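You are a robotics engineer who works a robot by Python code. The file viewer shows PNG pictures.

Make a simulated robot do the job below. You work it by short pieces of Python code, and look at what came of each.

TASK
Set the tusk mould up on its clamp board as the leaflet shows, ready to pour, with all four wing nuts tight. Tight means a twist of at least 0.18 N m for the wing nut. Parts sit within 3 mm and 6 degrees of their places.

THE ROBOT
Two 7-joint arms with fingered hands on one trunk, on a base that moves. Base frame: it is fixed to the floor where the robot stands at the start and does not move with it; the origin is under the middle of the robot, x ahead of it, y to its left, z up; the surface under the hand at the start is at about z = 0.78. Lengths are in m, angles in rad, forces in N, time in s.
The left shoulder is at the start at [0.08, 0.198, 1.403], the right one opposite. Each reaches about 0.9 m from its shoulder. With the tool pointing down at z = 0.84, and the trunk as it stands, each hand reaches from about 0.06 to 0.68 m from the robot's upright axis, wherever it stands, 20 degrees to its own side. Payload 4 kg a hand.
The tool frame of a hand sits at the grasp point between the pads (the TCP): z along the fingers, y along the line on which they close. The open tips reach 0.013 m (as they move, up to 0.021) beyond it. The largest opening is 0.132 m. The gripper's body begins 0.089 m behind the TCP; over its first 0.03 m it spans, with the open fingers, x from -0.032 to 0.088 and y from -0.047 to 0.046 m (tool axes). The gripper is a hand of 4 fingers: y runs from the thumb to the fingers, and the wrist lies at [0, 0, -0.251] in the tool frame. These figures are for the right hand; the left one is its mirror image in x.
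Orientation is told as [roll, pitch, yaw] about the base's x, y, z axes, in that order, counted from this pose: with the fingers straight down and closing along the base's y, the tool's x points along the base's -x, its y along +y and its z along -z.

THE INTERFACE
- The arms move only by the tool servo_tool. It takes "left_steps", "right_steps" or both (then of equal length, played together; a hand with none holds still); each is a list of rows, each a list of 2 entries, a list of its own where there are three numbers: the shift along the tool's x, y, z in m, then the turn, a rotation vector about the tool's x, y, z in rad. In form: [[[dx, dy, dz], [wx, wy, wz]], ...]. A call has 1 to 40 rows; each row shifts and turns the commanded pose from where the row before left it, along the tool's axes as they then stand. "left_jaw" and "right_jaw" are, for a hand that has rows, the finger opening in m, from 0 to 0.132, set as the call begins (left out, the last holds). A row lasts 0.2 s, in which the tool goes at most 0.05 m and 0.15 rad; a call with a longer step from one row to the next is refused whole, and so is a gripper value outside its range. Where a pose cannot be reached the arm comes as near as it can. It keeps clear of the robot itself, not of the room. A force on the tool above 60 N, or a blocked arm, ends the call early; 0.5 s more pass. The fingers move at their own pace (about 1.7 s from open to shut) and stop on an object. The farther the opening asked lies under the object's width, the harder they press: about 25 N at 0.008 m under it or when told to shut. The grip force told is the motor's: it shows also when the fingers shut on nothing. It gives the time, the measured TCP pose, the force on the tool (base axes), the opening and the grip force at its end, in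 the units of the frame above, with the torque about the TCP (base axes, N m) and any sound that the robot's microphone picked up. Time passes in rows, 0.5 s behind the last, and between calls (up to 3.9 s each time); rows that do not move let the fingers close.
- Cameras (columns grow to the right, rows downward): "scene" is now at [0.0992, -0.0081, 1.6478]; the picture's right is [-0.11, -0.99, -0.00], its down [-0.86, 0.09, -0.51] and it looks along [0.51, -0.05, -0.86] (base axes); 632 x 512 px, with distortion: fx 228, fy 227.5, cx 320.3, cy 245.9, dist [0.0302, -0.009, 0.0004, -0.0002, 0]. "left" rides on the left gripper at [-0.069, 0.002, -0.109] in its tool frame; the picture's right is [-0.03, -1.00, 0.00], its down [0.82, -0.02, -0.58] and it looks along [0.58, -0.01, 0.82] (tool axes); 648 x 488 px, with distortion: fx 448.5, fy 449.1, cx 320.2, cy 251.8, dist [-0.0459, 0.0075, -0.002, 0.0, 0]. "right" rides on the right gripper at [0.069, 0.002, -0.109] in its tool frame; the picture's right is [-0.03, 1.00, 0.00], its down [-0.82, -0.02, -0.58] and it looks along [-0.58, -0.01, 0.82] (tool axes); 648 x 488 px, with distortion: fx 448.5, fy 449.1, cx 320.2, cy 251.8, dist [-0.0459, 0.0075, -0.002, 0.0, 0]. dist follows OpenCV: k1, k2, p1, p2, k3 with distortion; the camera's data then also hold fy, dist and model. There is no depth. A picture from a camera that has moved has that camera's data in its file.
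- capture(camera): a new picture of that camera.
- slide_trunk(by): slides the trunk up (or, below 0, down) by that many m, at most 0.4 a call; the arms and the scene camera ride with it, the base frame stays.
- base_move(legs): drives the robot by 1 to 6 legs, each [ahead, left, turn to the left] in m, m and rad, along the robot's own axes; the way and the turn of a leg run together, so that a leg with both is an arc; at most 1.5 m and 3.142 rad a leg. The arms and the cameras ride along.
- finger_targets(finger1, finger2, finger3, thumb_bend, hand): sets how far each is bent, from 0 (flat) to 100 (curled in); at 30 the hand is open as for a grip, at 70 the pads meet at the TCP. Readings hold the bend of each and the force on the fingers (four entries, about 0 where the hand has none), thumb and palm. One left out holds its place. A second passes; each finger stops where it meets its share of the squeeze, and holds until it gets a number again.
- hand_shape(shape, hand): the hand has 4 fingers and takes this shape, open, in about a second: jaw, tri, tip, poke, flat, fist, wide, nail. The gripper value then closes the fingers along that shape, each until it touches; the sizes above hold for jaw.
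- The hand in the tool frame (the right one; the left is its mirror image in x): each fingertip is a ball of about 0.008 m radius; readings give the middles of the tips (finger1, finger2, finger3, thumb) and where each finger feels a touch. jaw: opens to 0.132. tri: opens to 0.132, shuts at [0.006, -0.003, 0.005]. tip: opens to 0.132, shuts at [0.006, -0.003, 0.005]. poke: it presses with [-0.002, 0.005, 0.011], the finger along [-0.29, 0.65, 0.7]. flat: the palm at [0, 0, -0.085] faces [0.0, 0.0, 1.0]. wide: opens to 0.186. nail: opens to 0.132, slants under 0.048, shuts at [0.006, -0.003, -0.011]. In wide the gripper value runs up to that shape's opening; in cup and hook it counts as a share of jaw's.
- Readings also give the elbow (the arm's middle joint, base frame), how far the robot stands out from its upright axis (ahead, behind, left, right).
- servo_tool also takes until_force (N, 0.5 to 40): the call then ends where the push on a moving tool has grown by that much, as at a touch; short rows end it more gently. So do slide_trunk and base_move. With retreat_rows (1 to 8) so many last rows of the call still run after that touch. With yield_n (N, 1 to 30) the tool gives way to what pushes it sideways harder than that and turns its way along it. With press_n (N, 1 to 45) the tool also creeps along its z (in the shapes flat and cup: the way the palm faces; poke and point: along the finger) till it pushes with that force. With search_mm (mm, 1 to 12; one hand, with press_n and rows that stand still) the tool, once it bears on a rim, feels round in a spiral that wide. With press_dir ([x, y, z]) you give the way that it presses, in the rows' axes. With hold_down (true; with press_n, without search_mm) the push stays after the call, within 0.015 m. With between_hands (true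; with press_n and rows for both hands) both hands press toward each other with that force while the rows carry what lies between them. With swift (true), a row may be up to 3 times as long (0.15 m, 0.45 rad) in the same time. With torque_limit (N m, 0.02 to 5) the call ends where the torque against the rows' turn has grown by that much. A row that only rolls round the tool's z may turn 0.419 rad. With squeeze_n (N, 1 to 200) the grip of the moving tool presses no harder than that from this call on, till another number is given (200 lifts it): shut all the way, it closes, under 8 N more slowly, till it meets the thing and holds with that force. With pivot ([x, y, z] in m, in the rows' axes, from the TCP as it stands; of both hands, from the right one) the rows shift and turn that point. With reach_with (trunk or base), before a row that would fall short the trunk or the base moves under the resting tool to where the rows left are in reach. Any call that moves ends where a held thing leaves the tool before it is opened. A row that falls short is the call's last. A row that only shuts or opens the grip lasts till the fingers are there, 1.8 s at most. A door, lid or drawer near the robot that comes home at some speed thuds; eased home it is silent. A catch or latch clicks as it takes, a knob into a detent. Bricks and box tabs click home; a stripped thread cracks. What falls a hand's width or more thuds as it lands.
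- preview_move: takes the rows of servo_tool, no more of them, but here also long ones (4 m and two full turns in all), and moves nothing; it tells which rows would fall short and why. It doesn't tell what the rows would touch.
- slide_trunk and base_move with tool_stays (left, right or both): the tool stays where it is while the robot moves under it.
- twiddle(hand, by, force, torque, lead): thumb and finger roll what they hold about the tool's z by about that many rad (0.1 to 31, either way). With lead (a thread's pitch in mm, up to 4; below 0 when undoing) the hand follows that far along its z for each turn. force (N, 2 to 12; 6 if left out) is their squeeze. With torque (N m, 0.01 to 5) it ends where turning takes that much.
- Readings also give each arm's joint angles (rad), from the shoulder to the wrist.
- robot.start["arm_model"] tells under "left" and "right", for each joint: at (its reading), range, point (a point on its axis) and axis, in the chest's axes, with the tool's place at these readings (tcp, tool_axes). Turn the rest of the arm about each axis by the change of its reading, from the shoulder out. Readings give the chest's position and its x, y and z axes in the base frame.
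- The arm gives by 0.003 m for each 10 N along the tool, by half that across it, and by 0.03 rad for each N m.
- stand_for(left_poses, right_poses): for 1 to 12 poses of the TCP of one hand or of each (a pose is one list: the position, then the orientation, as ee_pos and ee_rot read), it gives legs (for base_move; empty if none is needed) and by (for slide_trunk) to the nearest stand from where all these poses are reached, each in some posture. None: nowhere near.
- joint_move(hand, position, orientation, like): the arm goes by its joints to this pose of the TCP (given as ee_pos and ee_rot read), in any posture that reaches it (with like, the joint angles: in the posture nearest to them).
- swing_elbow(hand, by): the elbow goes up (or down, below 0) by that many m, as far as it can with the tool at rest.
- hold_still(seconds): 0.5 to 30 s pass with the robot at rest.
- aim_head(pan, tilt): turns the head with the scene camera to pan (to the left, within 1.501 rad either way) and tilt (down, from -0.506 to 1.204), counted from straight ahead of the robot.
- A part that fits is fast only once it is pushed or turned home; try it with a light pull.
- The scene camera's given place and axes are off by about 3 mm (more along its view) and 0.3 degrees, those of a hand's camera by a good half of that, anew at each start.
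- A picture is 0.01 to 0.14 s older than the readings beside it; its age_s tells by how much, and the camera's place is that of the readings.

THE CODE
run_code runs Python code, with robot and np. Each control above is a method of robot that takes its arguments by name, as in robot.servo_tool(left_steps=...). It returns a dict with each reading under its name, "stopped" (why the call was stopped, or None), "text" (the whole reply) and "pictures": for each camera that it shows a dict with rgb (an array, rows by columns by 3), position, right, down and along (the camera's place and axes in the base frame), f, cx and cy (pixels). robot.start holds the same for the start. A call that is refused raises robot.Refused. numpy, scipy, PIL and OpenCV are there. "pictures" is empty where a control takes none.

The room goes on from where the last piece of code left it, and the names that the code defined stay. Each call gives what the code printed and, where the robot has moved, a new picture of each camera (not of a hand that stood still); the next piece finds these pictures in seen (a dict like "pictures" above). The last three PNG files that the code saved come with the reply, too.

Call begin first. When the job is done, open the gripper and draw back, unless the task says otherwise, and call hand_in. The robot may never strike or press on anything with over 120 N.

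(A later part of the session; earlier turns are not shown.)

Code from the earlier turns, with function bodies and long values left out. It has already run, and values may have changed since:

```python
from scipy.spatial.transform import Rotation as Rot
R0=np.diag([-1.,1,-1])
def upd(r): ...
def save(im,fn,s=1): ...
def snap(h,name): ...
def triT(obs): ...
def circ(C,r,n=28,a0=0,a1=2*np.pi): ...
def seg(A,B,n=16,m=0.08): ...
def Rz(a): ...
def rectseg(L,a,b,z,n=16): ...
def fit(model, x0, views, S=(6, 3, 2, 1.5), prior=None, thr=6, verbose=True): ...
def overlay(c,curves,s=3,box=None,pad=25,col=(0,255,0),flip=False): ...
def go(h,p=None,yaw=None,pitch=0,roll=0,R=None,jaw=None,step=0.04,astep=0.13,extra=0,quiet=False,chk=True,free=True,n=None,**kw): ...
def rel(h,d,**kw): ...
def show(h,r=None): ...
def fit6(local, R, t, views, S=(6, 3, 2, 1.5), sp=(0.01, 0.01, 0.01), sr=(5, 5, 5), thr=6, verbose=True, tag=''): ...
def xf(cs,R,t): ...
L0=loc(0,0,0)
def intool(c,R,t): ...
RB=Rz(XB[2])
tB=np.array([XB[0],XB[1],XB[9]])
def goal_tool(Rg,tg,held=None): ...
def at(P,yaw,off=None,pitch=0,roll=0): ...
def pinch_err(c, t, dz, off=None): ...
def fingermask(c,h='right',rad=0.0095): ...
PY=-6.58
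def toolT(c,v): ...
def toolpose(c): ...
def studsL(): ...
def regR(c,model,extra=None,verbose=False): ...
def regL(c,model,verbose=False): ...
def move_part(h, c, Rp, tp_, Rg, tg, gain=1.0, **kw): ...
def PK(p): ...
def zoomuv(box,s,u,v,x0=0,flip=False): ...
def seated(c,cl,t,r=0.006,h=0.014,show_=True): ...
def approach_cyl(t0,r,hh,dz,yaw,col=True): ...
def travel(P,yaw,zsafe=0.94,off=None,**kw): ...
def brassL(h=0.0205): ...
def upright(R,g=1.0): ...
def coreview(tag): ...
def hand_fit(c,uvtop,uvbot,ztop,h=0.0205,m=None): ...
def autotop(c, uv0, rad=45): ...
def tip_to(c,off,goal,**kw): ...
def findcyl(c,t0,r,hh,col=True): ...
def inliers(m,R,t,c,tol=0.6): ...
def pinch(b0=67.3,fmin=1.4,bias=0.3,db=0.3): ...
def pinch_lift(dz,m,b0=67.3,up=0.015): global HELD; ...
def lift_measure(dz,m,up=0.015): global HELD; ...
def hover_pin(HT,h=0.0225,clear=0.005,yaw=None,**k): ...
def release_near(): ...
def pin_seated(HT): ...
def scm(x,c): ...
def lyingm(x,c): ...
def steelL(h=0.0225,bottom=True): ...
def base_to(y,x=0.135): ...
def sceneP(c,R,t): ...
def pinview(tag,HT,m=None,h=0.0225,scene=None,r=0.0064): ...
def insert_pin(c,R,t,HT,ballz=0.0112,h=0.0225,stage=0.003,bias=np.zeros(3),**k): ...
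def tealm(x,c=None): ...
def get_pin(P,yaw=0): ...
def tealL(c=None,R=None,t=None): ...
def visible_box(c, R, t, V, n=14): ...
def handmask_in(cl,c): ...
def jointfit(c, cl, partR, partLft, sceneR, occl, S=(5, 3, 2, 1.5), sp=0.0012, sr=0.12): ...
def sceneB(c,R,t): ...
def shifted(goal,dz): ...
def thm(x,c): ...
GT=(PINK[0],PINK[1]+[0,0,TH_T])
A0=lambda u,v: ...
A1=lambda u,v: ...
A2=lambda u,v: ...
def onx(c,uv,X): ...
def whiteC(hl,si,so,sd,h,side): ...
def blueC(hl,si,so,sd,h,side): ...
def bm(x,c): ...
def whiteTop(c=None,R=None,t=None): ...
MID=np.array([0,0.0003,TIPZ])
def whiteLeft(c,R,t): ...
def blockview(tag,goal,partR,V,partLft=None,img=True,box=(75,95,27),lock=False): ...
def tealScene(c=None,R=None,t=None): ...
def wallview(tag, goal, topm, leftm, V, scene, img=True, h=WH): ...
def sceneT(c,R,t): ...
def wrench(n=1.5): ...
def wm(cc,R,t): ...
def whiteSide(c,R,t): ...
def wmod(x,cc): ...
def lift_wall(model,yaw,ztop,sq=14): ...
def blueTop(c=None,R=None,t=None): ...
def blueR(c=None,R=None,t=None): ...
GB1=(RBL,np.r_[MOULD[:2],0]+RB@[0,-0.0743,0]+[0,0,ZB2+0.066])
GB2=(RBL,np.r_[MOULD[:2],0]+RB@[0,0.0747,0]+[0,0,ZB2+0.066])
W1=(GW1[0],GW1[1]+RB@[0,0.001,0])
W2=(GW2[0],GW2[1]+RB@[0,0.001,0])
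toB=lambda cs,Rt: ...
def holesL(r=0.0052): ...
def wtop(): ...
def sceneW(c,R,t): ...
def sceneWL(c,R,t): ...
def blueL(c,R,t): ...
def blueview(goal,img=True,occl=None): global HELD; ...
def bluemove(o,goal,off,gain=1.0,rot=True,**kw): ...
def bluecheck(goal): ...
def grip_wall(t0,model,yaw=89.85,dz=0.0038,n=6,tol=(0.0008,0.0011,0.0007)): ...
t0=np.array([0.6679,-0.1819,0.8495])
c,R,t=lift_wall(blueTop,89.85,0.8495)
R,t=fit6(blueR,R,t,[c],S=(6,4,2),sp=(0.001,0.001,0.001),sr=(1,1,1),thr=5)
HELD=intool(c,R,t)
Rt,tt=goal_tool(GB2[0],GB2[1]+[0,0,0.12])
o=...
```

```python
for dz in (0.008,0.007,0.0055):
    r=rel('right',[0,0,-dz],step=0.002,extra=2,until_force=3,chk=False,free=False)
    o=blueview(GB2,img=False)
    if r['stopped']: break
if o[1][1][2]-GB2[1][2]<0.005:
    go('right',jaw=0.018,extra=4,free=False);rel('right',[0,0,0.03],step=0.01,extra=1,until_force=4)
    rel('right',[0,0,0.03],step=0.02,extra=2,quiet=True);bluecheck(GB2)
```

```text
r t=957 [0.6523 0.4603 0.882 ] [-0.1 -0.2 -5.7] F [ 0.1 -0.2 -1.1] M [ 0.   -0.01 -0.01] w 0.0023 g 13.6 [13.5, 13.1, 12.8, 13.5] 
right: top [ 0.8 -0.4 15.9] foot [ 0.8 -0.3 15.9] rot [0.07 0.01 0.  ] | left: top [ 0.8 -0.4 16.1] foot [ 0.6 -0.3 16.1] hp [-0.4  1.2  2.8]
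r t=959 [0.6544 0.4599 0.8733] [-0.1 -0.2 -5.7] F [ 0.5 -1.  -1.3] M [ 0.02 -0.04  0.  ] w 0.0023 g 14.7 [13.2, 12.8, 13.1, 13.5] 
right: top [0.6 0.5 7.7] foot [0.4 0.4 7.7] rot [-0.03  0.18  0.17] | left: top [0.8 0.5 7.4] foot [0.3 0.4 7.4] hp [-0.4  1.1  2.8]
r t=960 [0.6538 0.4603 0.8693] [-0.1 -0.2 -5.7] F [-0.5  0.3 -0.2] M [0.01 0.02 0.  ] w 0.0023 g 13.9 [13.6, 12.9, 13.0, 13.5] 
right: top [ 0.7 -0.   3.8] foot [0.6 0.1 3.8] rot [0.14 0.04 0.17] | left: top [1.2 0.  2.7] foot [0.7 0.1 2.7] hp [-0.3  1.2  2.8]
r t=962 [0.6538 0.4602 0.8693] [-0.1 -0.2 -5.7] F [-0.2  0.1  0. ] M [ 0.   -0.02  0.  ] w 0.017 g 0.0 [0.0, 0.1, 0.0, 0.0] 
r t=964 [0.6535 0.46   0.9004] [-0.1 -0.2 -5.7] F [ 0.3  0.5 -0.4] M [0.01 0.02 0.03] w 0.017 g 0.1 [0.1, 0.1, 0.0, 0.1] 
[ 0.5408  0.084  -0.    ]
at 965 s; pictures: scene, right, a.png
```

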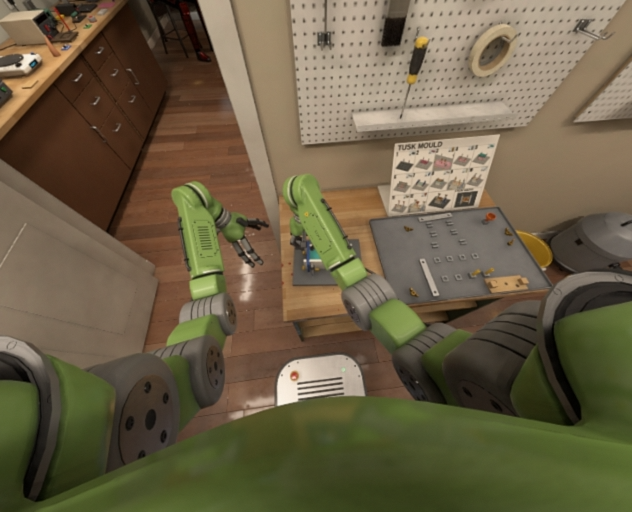

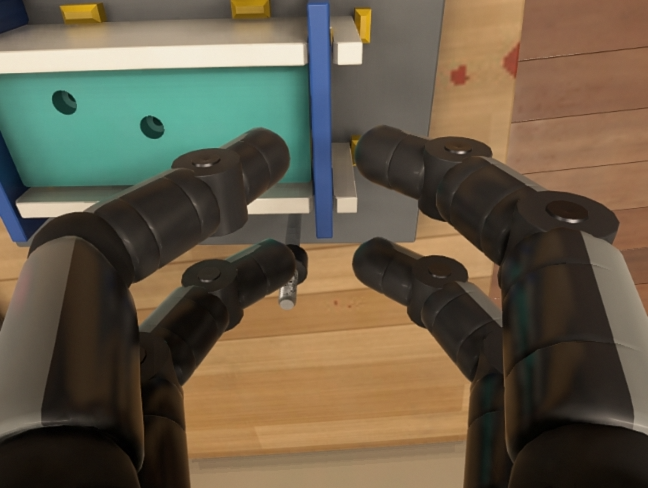

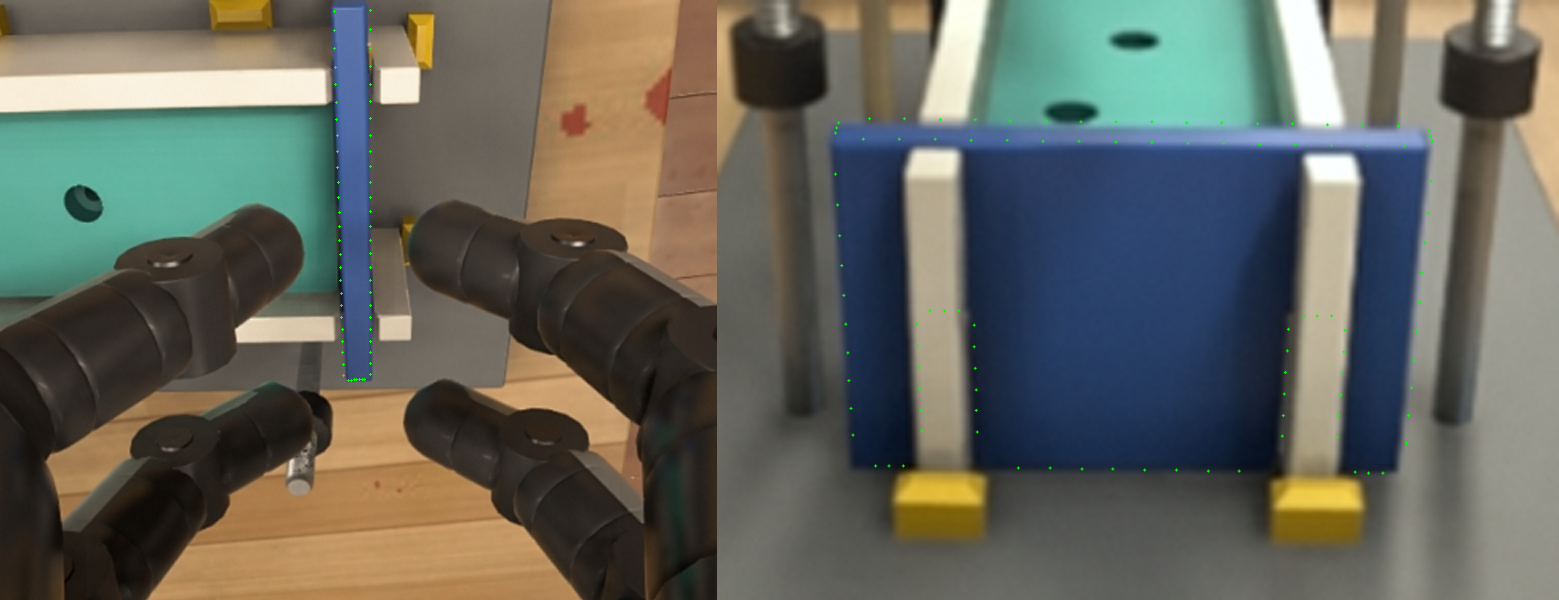

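```python
rel('right',[0,0,0.04],step=0.02,quiet=True)
go('right',[0.635,0.389,0.975],PY,jaw=0.13,extra=3)
B1=(GB1[0],GB1[1]+RB@[0.0007,0.0003,0]);B2=(GB2[0],GB2[1]+RB@[0.0005,0.0001,0])
def btop(): return [seg([-0.026,y,0],[0.026,y,0],10,0.02) for y in (0.004,-0.004)]+[seg([s*0.039,y,0],[s*0.049,y,0],3,0.1) for y in (0.004,-0.004) for s in (1,-1)]+[seg([s*0.05,-0.003,0],[s*0.05,0.003,0],3,0.1) for s in (1,-1)]
def sceneX(c,R,t,holes=True):
    cs=toB(wtop(),W1)+toB(wtop(),W2)+toB(btop(),B1)+toB(btop(),B2)+rectseg(L0,0.1,0.135,0,24)
    return cs+(toB([circ([s*0.036,-s*0.012,0],0.0052,20) for s in (1,0,-1)],GT) if holes else [])
c=snap('right','box1');c=regR(c,sceneX,verbose=True);BOX1=c
save(overlay(c,xf(sceneX(c,RB,tB),RB,tB),3,box=[90,0,560,290]),'a.png')
go('right',[0.645,0.37,0.975],83.4,extra=3)
c=snap('right','box2');c=regR(c,sceneX,verbose=True);BOX2=c
save(overlay(c,xf(sceneX(c,RB,tB),RB,tB),3,box=[170,0,470,330]),'b.png')
```

```text
r t=967 [0.6328 0.3898 0.9741] [ 0.3  0.  -6.8] F [-0.3  0.   0.5] M [0.02 0.   0.02] w 0.1246 g 0.1 [0.0, 0.0, 0.0, 0.0] 
reg t [0.647  0.3866 0.7943] rpy [ 0.3   0.1  -6.07] n 278 inl 233 med 0.26
r t=970 [0.6454 0.3711 0.9769] [ 0.1  0.1 83.2] F [0.1 0.4 0.1] M [-0.01  0.02  0.  ] w 0.1299 g 0.0 [0.0, 0.0, 0.0, 0.0] 
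reg t [0.646  0.3869 0.7947] rpy [ 0.58  0.07 -6.14] n 239 inl 191 med 0.25
at 970 s; pictures: scene, right, a.png, b.png
```

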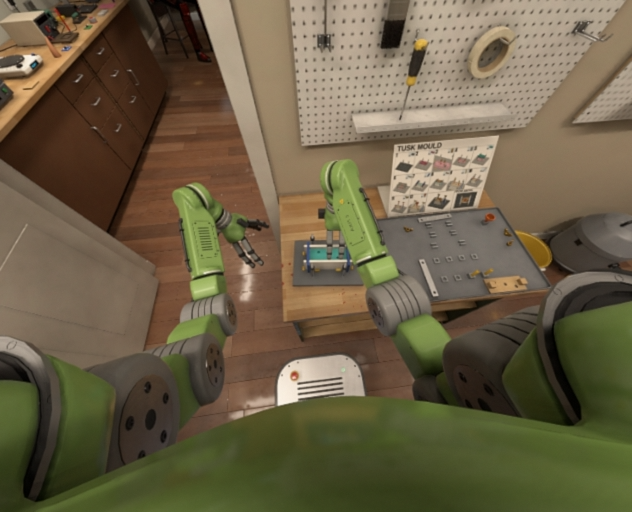

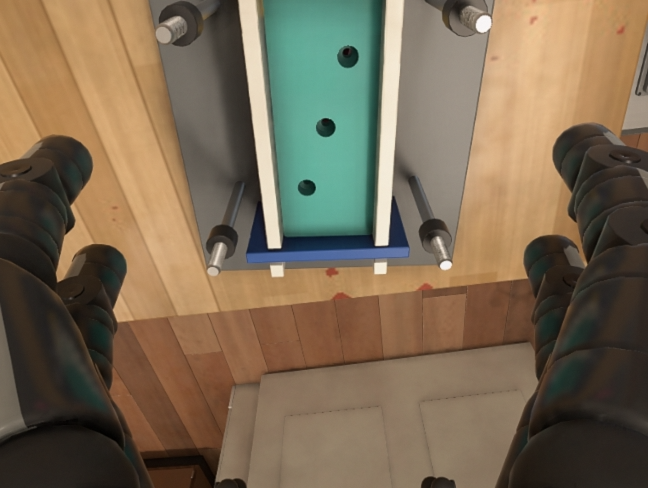

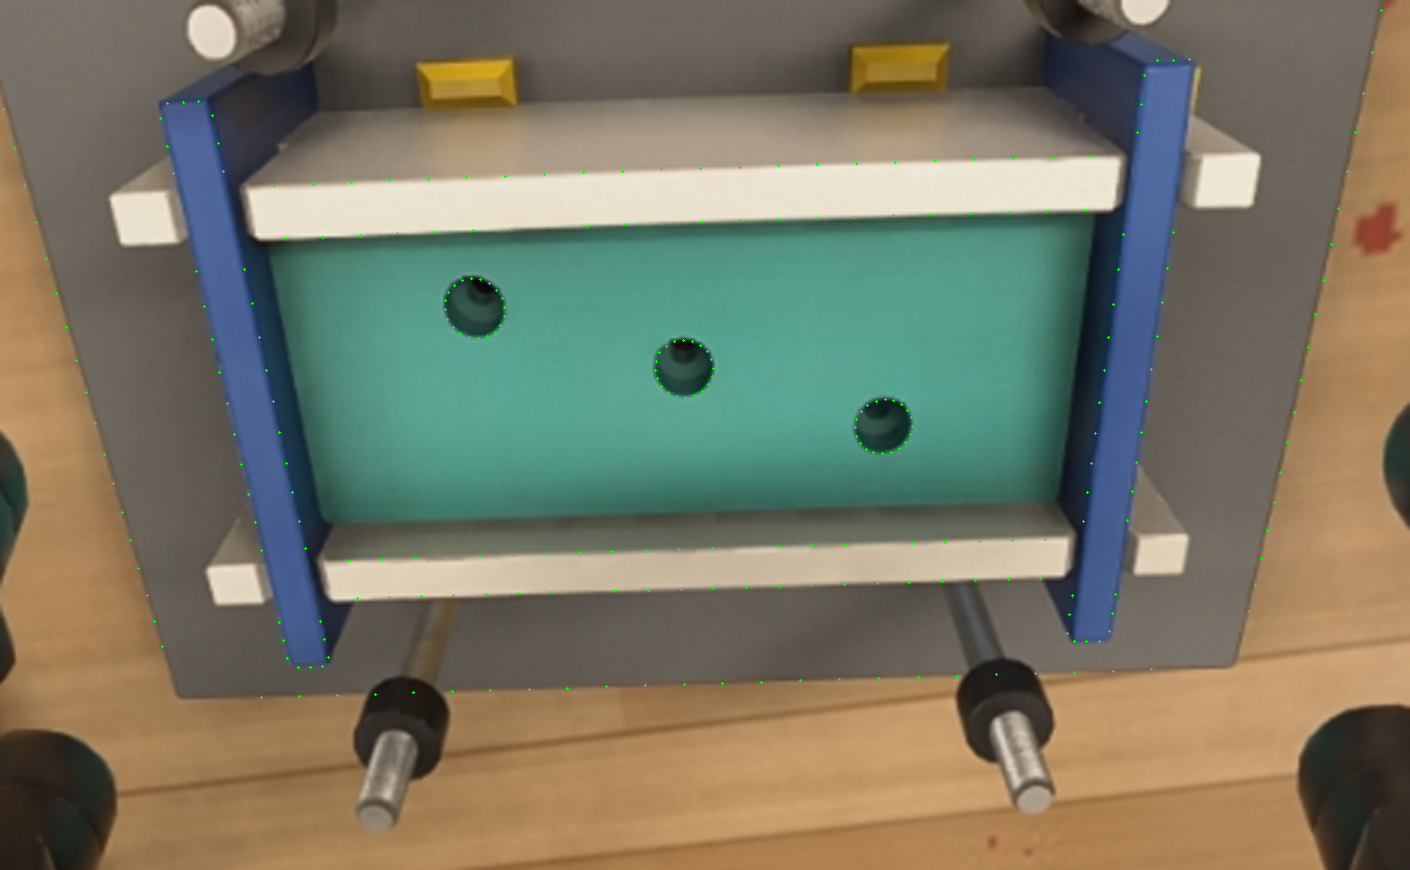

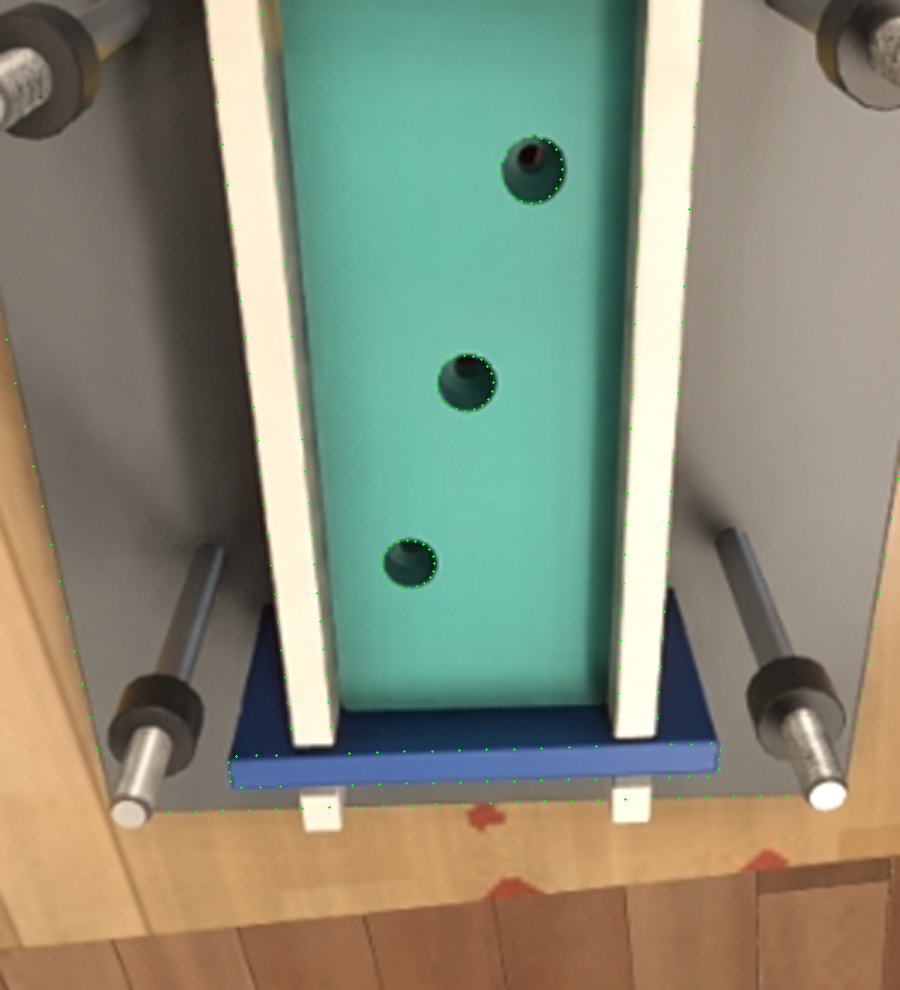

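```python
go('right',[0.62,0.30,0.98],30,quiet=True)
base_to(0.19)
go('right',[0.52,-0.27,0.95],0,extra=3)
P1=snap('right','p1')
go('right',[0.48,-0.27,0.90],0,extra=3)
P2=snap('right','p2')
go('right',[0.485,-0.27,0.93],80,extra=3)
P3=snap('right','p3')
save(P1['rgb'],'a.png',2);save(P2['rgb'],'b.png',2);save(P3['rgb'],'c.png',2)
```

```text
base (array([0.1355, 0.1837]), np.float64(0.020900255399490225))  [0.6741 0.6216 0.9292]
r t=981 [ 0.521  -0.2689  0.9507] [-0.1 -0.3 -0. ] F [-0.9  0.4 -0.1] M [0.03 0.02 0.02] w 0.1299 g 0.0 [0.1, 0.1, 0.0, 0.1] 
r t=982 [ 0.4806 -0.271   0.8994] [-0.   0.1  0.1] F [ 0.3 -0.4  0.3] M [-0.02 -0.01 -0.05] w 0.1299 g 0.0 [0.1, 0.1, 0.0, 0.0] 
r t=985 [ 0.4836 -0.2717  0.9297] [ 0.1  0.1 80.2] F [-0.1  0.5  0.2] M [-0.    0.01 -0.01] w 0.1299 g 0.1 [0.1, 0.0, 0.1, 0.0]
at 985 s; pictures: scene, right, left, a.png, b.png, c.png
```

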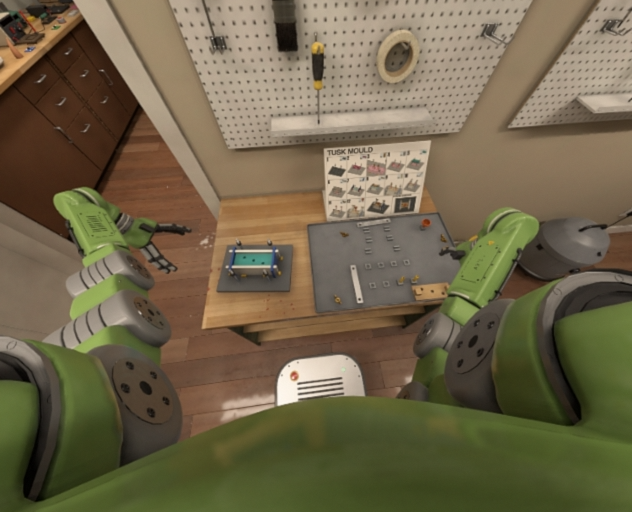

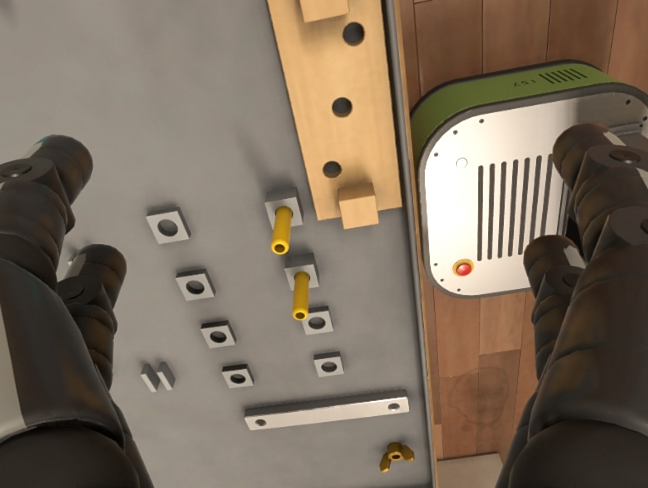

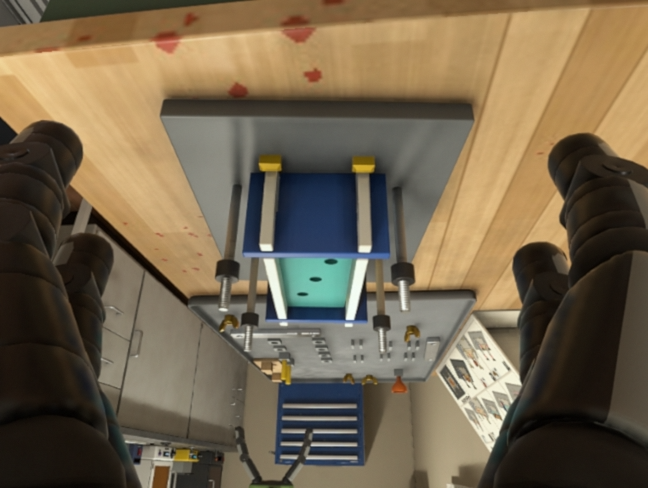

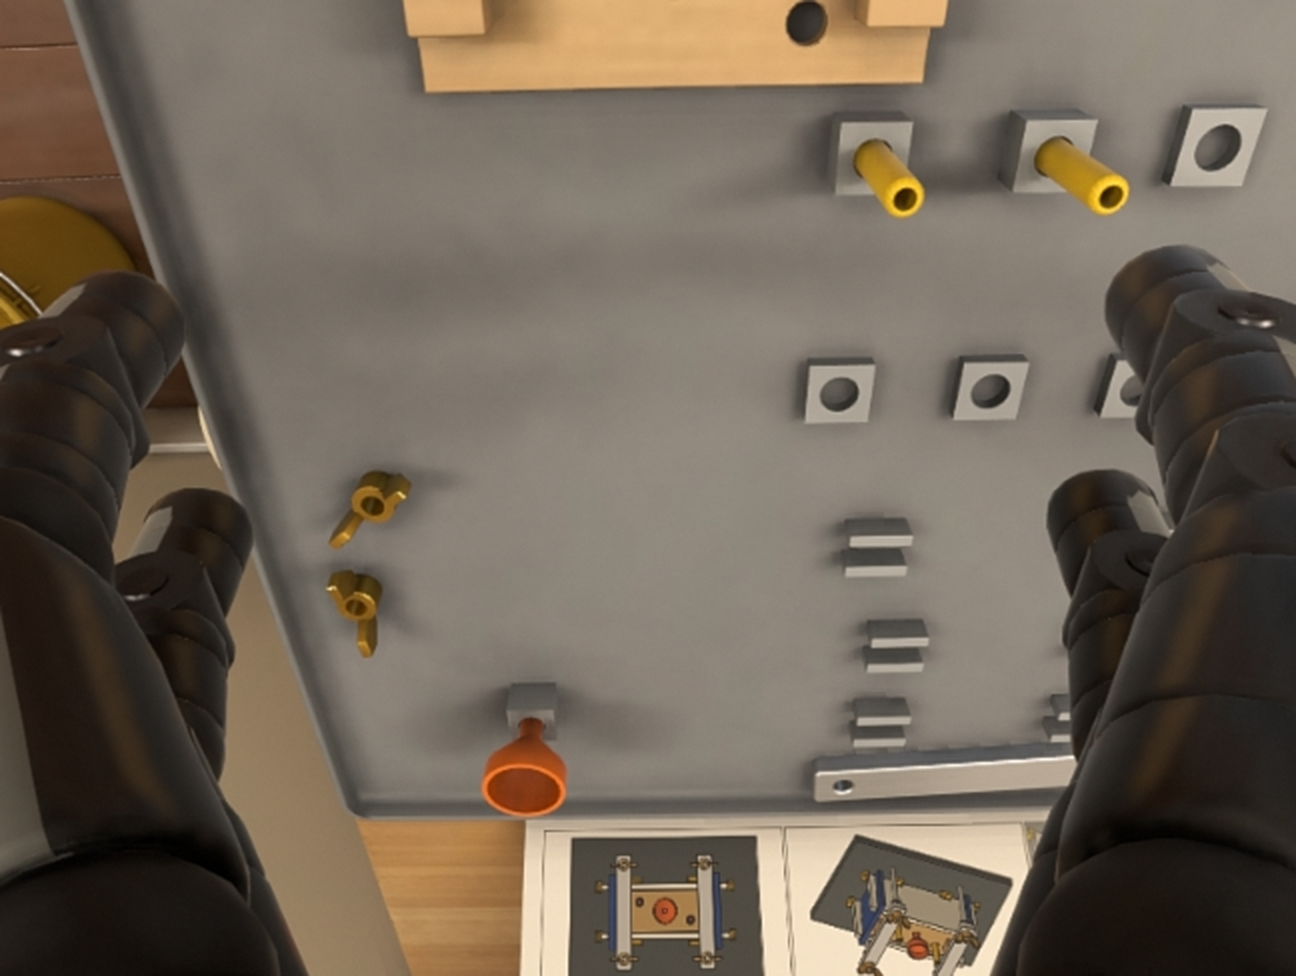

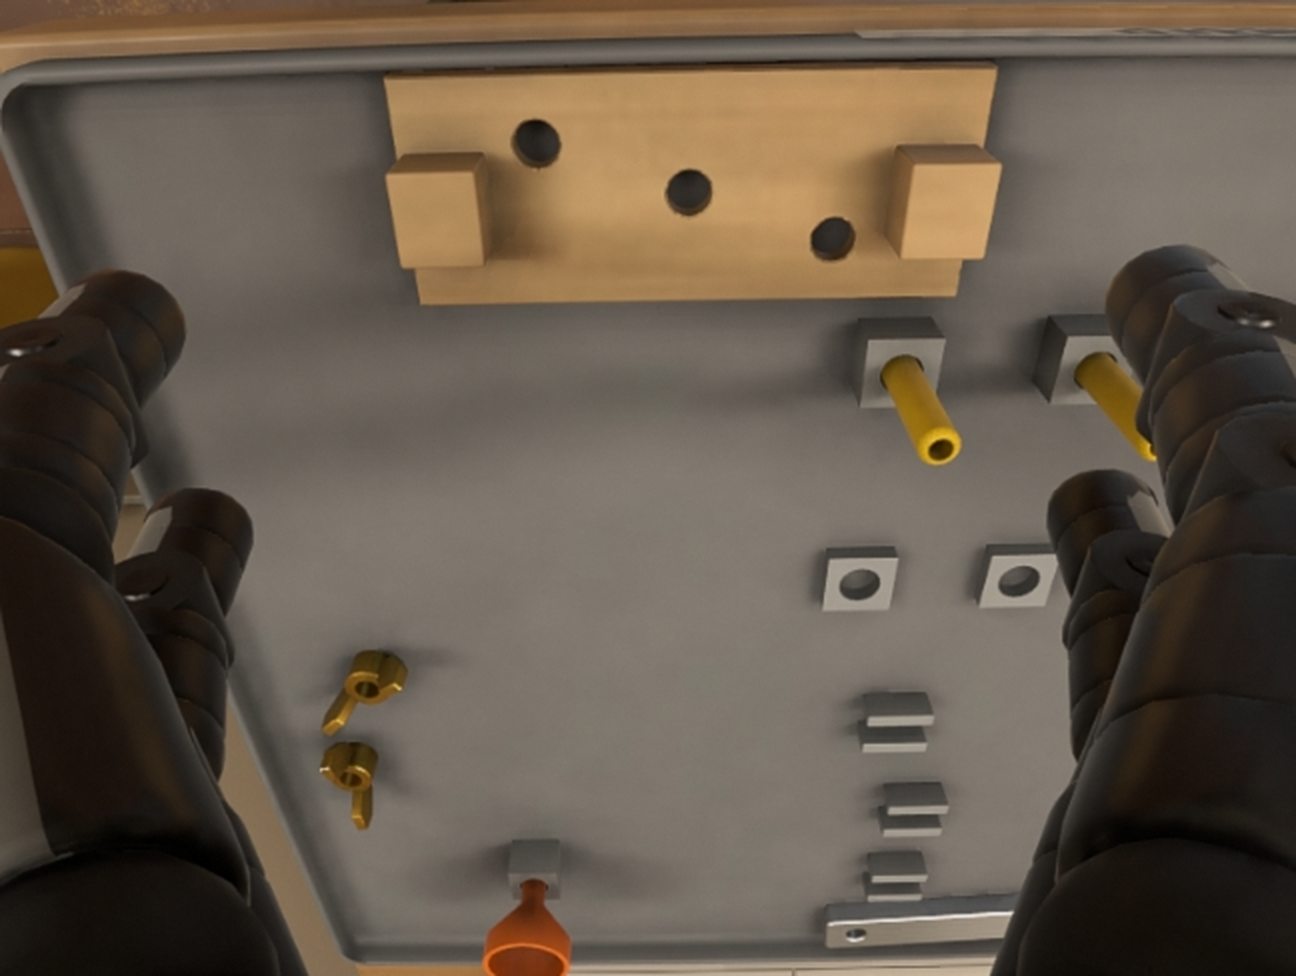

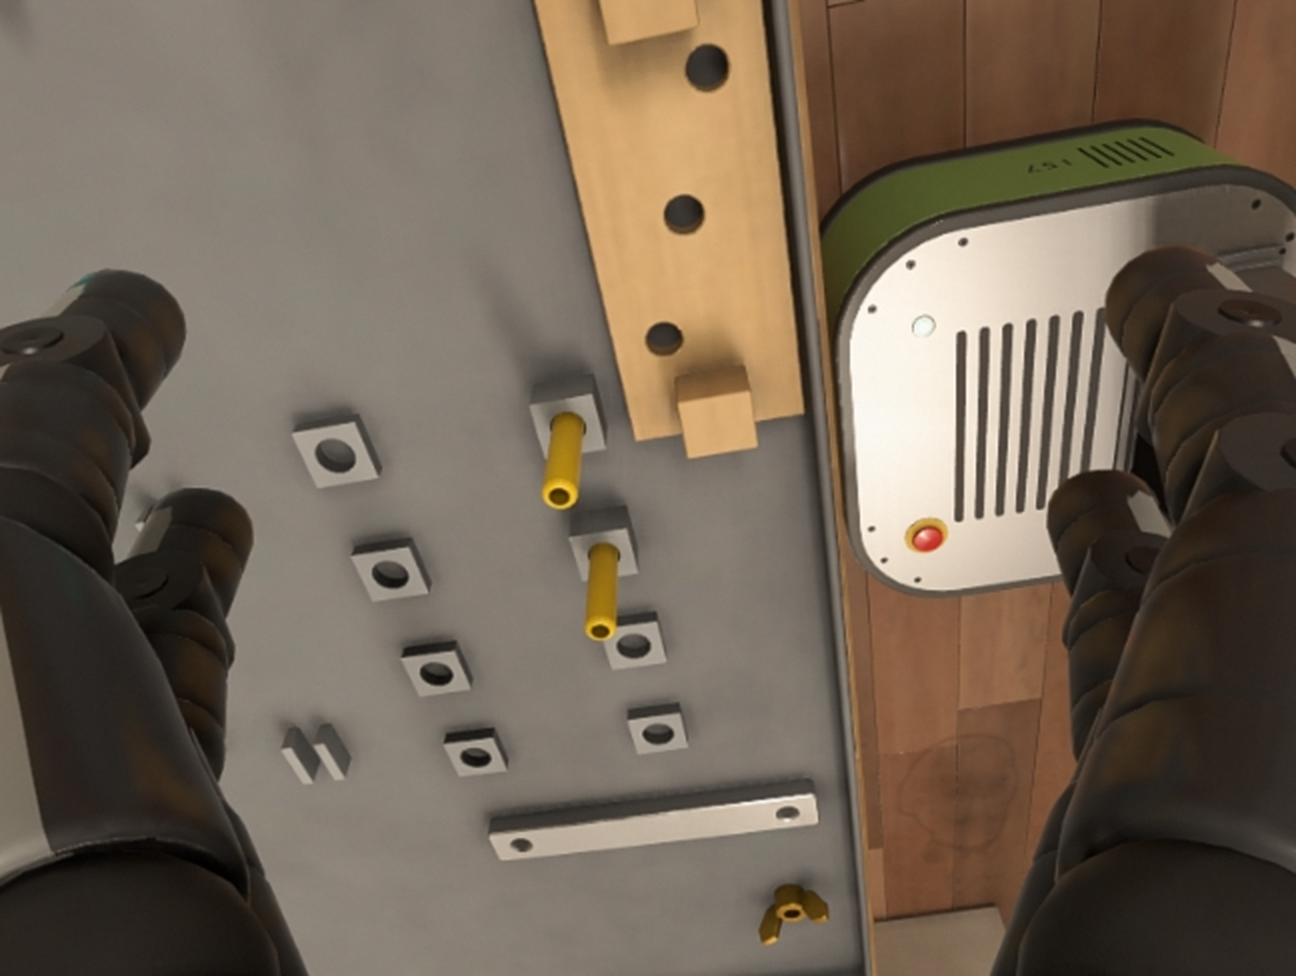

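```python
for nm,a,b in [('far-left plate corner',(956/2,295/2),(635/2,440/2)),('near-left plate corner',(997/2,65/2),(802/2,413/2)),('block far-left top',(987/2,257/2),(689/2,458/2)),('block near-left top',(1001/2,163/2),(757/2,448/2)),('block near inner top',(914/2,165/2),(753/2,393/2)),('hole c',(688/2,192/2),(684/2,214/2))]:
    print(nm,triT([(P2,a),(P3,b)]))
```

```text
far-left plate corner (array([ 0.5029, -0.1907,  0.7905]), [[0.0, 0.0], [0.0, -0.0]])
near-left plate corner (array([ 0.4486, -0.1898,  0.7891]), [[0.7, 0.8], [0.4, -0.7]])
block far-left top (array([ 0.486 , -0.1918,  0.8085]), [[-0.3, -0.3], [-0.1, 0.3]])
block near-left top (array([ 0.4649, -0.1925,  0.8094]), [[0.7, 0.7], [0.3, -0.7]])
block near inner top (array([ 0.4641, -0.2127,  0.8125]), [[0.3, 0.3], [0.2, -0.3]])
hole c (array([ 0.475 , -0.2602,  0.7916]), [[0.5, 0.5], [0.3, -0.5]])
at 985 s; pictures: none, as the robot has not moved
```

```python
def plateC(L=0.0695,Wd=0.0275,bi=0.048,bo=0.068,bw=0.011,bh=0.019,hr=0.0052,c=None,R=None,t=None):
    # origin: centre of the plate's top face, x along the long axis
    cs=[seg([-L,s*Wd,0],[L,s*Wd,0],24,0.03) for s in (1,-1)]
    for s in (1,-1):
        cs+=[seg([s*L,k*Wd,0],[s*L,k*(bw+0.005),0],4,0.12) for k in (1,-1)]
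        C=[[s*bi,bw,bh],[s*bo,bw,bh],[s*bo,-bw,bh],[s*bi,-bw,bh]];cs+=[seg(C[i],C[(i+1)%4],6,0.12) for i in range(4)]
    return cs+[circ([s*0.036,-s*0.012,0],hr,16) for s in (1,0,-1)]
def pm(x,c):
    k=[P1,P2,P3].index(c) if False else {'p1':0,'p2':1,'p3':2}[c['name']]
    d=np.zeros(3) if k==1 else np.r_[x[11+2*(k//2):13+2*(k//2)],0]
    return xf(plateC(*x[4:11]),Rz(x[3]),x[:3]+d)
for c in (P1,P2,P3): c['mask']=fingermask(c)
x=fit(pm,[0.4755,-0.2602,0.7915,90.3,0.0695,0.0275,0.048,0.068,0.011,0.019,0.0052,0,0,0,0],[P1,P2,P3],S=(6,4,2,1.5),prior=[.002,.002,.001,1,.002,.002,.002,.002,.002,.003,.001]+[0.0006]*4,thr=4)
PX=x
a=overlay(P2,pm(x,P2),4,pad=12);b=overlay(P3,pm(x,P3),4,box=[250,0,430,245]);save(a,'a.png');save(b,'b.png')
```

```text
fit [ 0.4752 -0.2603  0.7904 89.5901  0.0695  0.0273  0.0483  0.068   0.0106  0.0174  0.0056 -0.001  -0.0001  0.0003  0.0007] n 351 of 480 med 0.14
at 985 s; pictures: a.png, b.png
```

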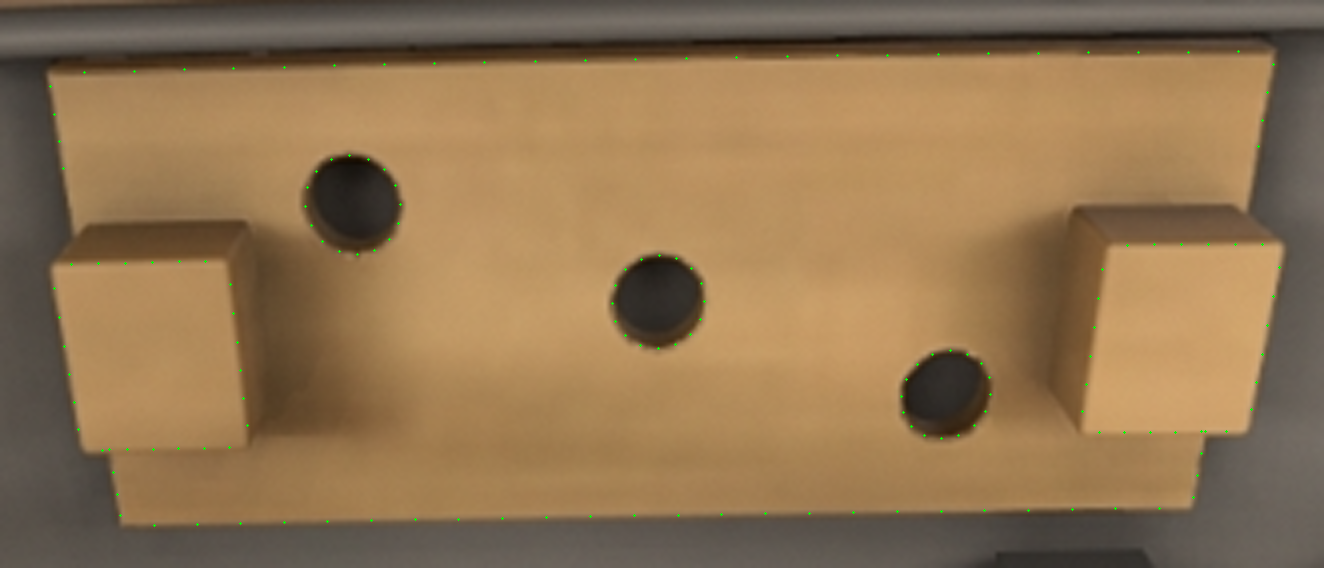

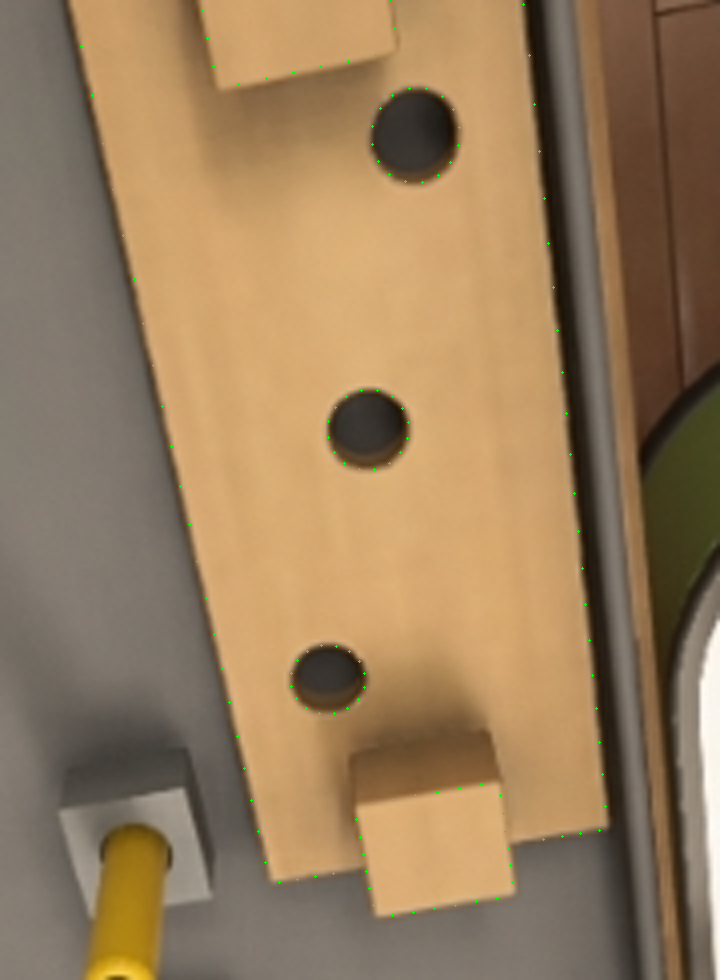

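```python
PLT=(Rz(89.6),PX[:3].copy());PD=PX[4:11].copy()
go('right',[0.46,-0.26,0.90],-0.4,extra=1)
r=upd(robot.hand_shape(shape='wide',hand='right'));print(r['right_fingertips'],r['right_grip_width'])
for j in (0.15,0.133):
    r=go('right',jaw=j,extra=4,squeeze_n=8);print(r['right_fingertips'],r['right_grip_width'])
r=go('right',jaw=0.15,extra=4)
```

```text
r t=987 [ 0.4604 -0.2593  0.8998] [-0.1  0.  -0.6] F [0.5 0.3 1. ] M [-0.01  0.06 -0.04] w 0.1299 g 0.1 [0.0, 0.0, 0.1, 0.1] 
[[0.0181, 0.1017, -0.012], [-0.0184, 0.102, -0.0116], [-0.0183, -0.1017, -0.0113], [0.0189, -0.1019, -0.0137]] 0.186
r t=991 [ 0.4602 -0.2593  0.8998] [-0.1  0.1 -0.4] F [-0.1 -0.2 -0.4] M [-0.03 -0.03  0.03] w 0.149 g 0.0 [0.0, 0.0, 0.1, 0.0] 
[[0.018, 0.083, 0.0002], [-0.0176, 0.083, 0.0004], [-0.0177, -0.0836, 0.0003], [0.0197, -0.0834, 0.0004]] 0.149
r t=993 [ 0.4602 -0.2593  0.8998] [-0.1  0.1 -0.4] F [-0.7  0.2  0. ] M [-0.02  0.04 -0.01] w 0.1321 g 0.0 [0.1, 0.0, 0.0, 0.0] 
[[0.0175, 0.0742, 0.0052], [-0.0182, 0.0754, 0.005], [-0.0177, -0.0764, 0.0047], [0.0189, -0.0748, 0.0059]] 0.1321
r t=995 [ 0.4602 -0.2593  0.8998] [-0.1  0.1 -0.4] F [0.1 0.6 0.3] M [0.06 0.02 0.02] w 0.148 g 0.1 [0.1, 0.0, 0.0, 0.0] 
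at 995 s; pictures: scene, right
```

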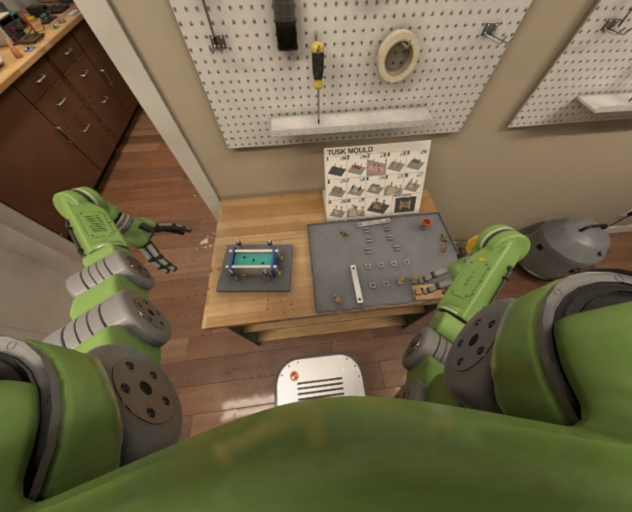

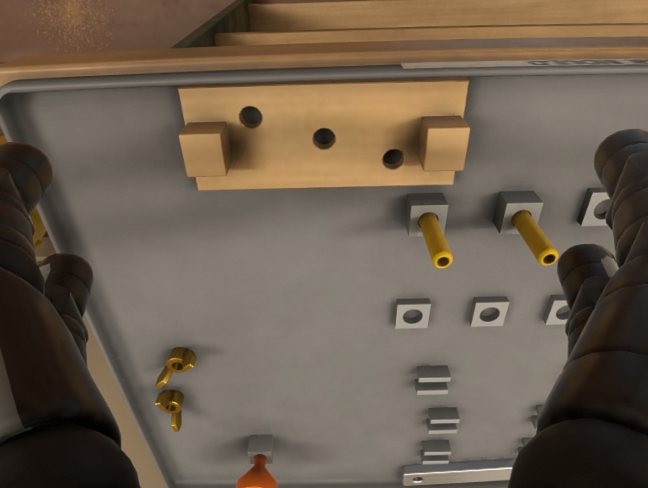

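```python
def plateM(c=None,R=None,t=None): return plateC(*PD)
FARW=np.array([-0.018,0.0,0.006]);PINZ=PD[5]-0.0045
def plate_err():
    c=snap('right','pl');c['mask']=fingermask(c)
    R,t=fit6(plateM,*PLT,[c],S=(5,3,2),sp=(0.002,0.002,0.0005),sr=(0.1,0.1,0.5),thr=4,verbose=False)
    e=t+[0,0,PINZ]-toolT(c,FARW);yaw=np.degrees(Rot.from_matrix(R@Rz(-90)@R0@toolpose(c)[0].T).as_rotvec())[2]
    print('t',t,'err',e*1000,'yaw',yaw);return c,R,t,e,yaw
a=at(PLT[1]+[0,0,PINZ+0.04],-0.4,off=FARW);go('right',a['p'],R=a['R'],step=0.015,extra=2,until_force=4)
c,R,t,e,yaw=plate_err()
rel('right',e+[0,0,0.012],step=0.005,extra=2,until_force=3)
c,R,t,e,yaw=plate_err()
save(overlay(c,xf(plateM(),R,t),2,box=[0,0,648,488]),'a.png')
```

```text
r t=998 [ 0.4584 -0.2573  0.8497] [-0.1  0.1 -0.4] F [ 0.2 -0.3  0.4] M [ 0.   -0.01 -0.01] w 0.148 g 0.0 [0.1, 0.0, 0.1, 0.0] 
t [ 0.4754 -0.2593  0.7899] err [  0.2224  -1.5663 -39.7807] yaw -0.0030190235408810145
r t=999 [ 0.4564 -0.2616  0.8226] [-0.1  0.1 -0.4] F [ 0.  -0.2 -0.9] M [-0.02 -0.01  0.02] w 0.148 g 0.1 [0.0, 0.0, 0.1, 0.1] 
t [ 0.4749 -0.26    0.7895] err [  1.1486   2.1886 -13.6412] yaw 0.047713315559478296
at 999 s; pictures: scene, right, a.png
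```

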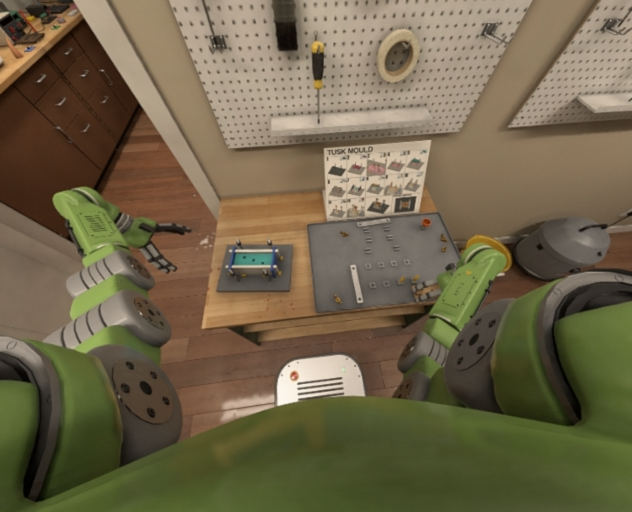

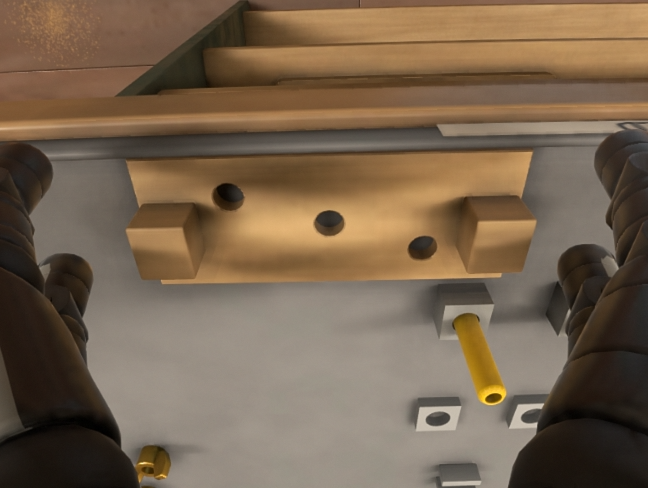

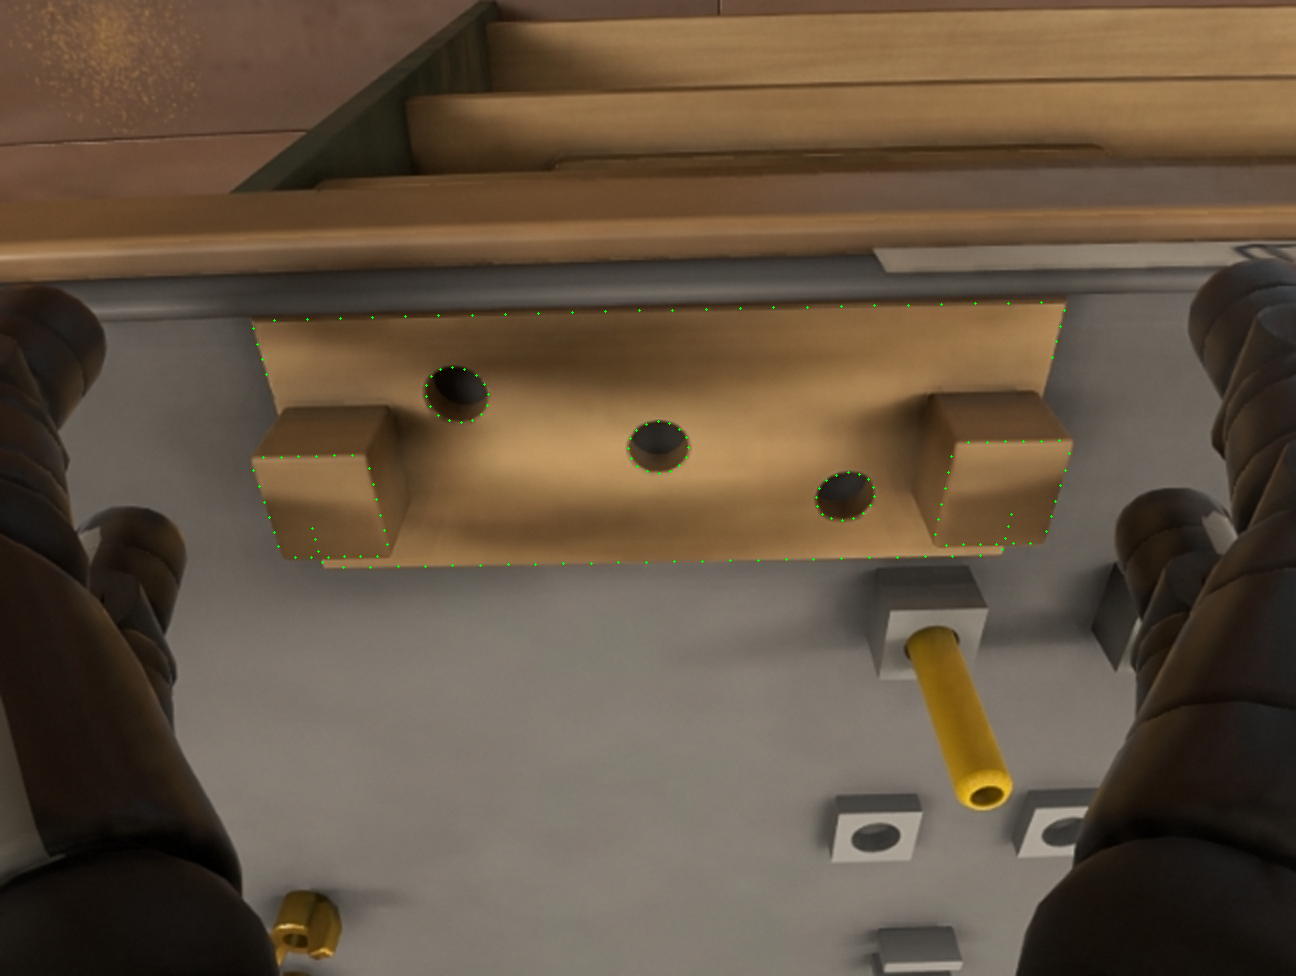

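```python
PLT=(R,t)
rel('right',e*[0.6,0.6,1],step=0.003,extra=2,until_force=3)
for i in range(4):
    c,R,t,e,yaw=plate_err()
    if np.abs(e).max()<0.0008: break
    rel('right',e*0.5,extra=2,quiet=True,free=False)
save(overlay(c,xf(plateM(),R,t),2,box=[0,0,648,488]),'a.png')
```

```text
r t=1001 [ 0.4581 -0.2613  0.8085] [-0.1  0.1 -0.4] F [-0.5 -0.1 -0.2] M [-0.01  0.03  0.  ] w 0.148 g 0.1 [0.0, 0.0, 0.0, 0.0] 
t [ 0.4751 -0.2598  0.7899] err [-0.6205  1.5943  0.858 ] yaw -0.055089720183222064
t [ 0.4754 -0.2605  0.7904] err [-0.2943  1.1465  0.1745] yaw -0.0159405195240297
t [ 0.4742 -0.2605  0.7898] err [-0.1919  0.6714  0.5678] yaw 0.010698628579996778
at 1003 s; pictures: scene, right, a.png
```

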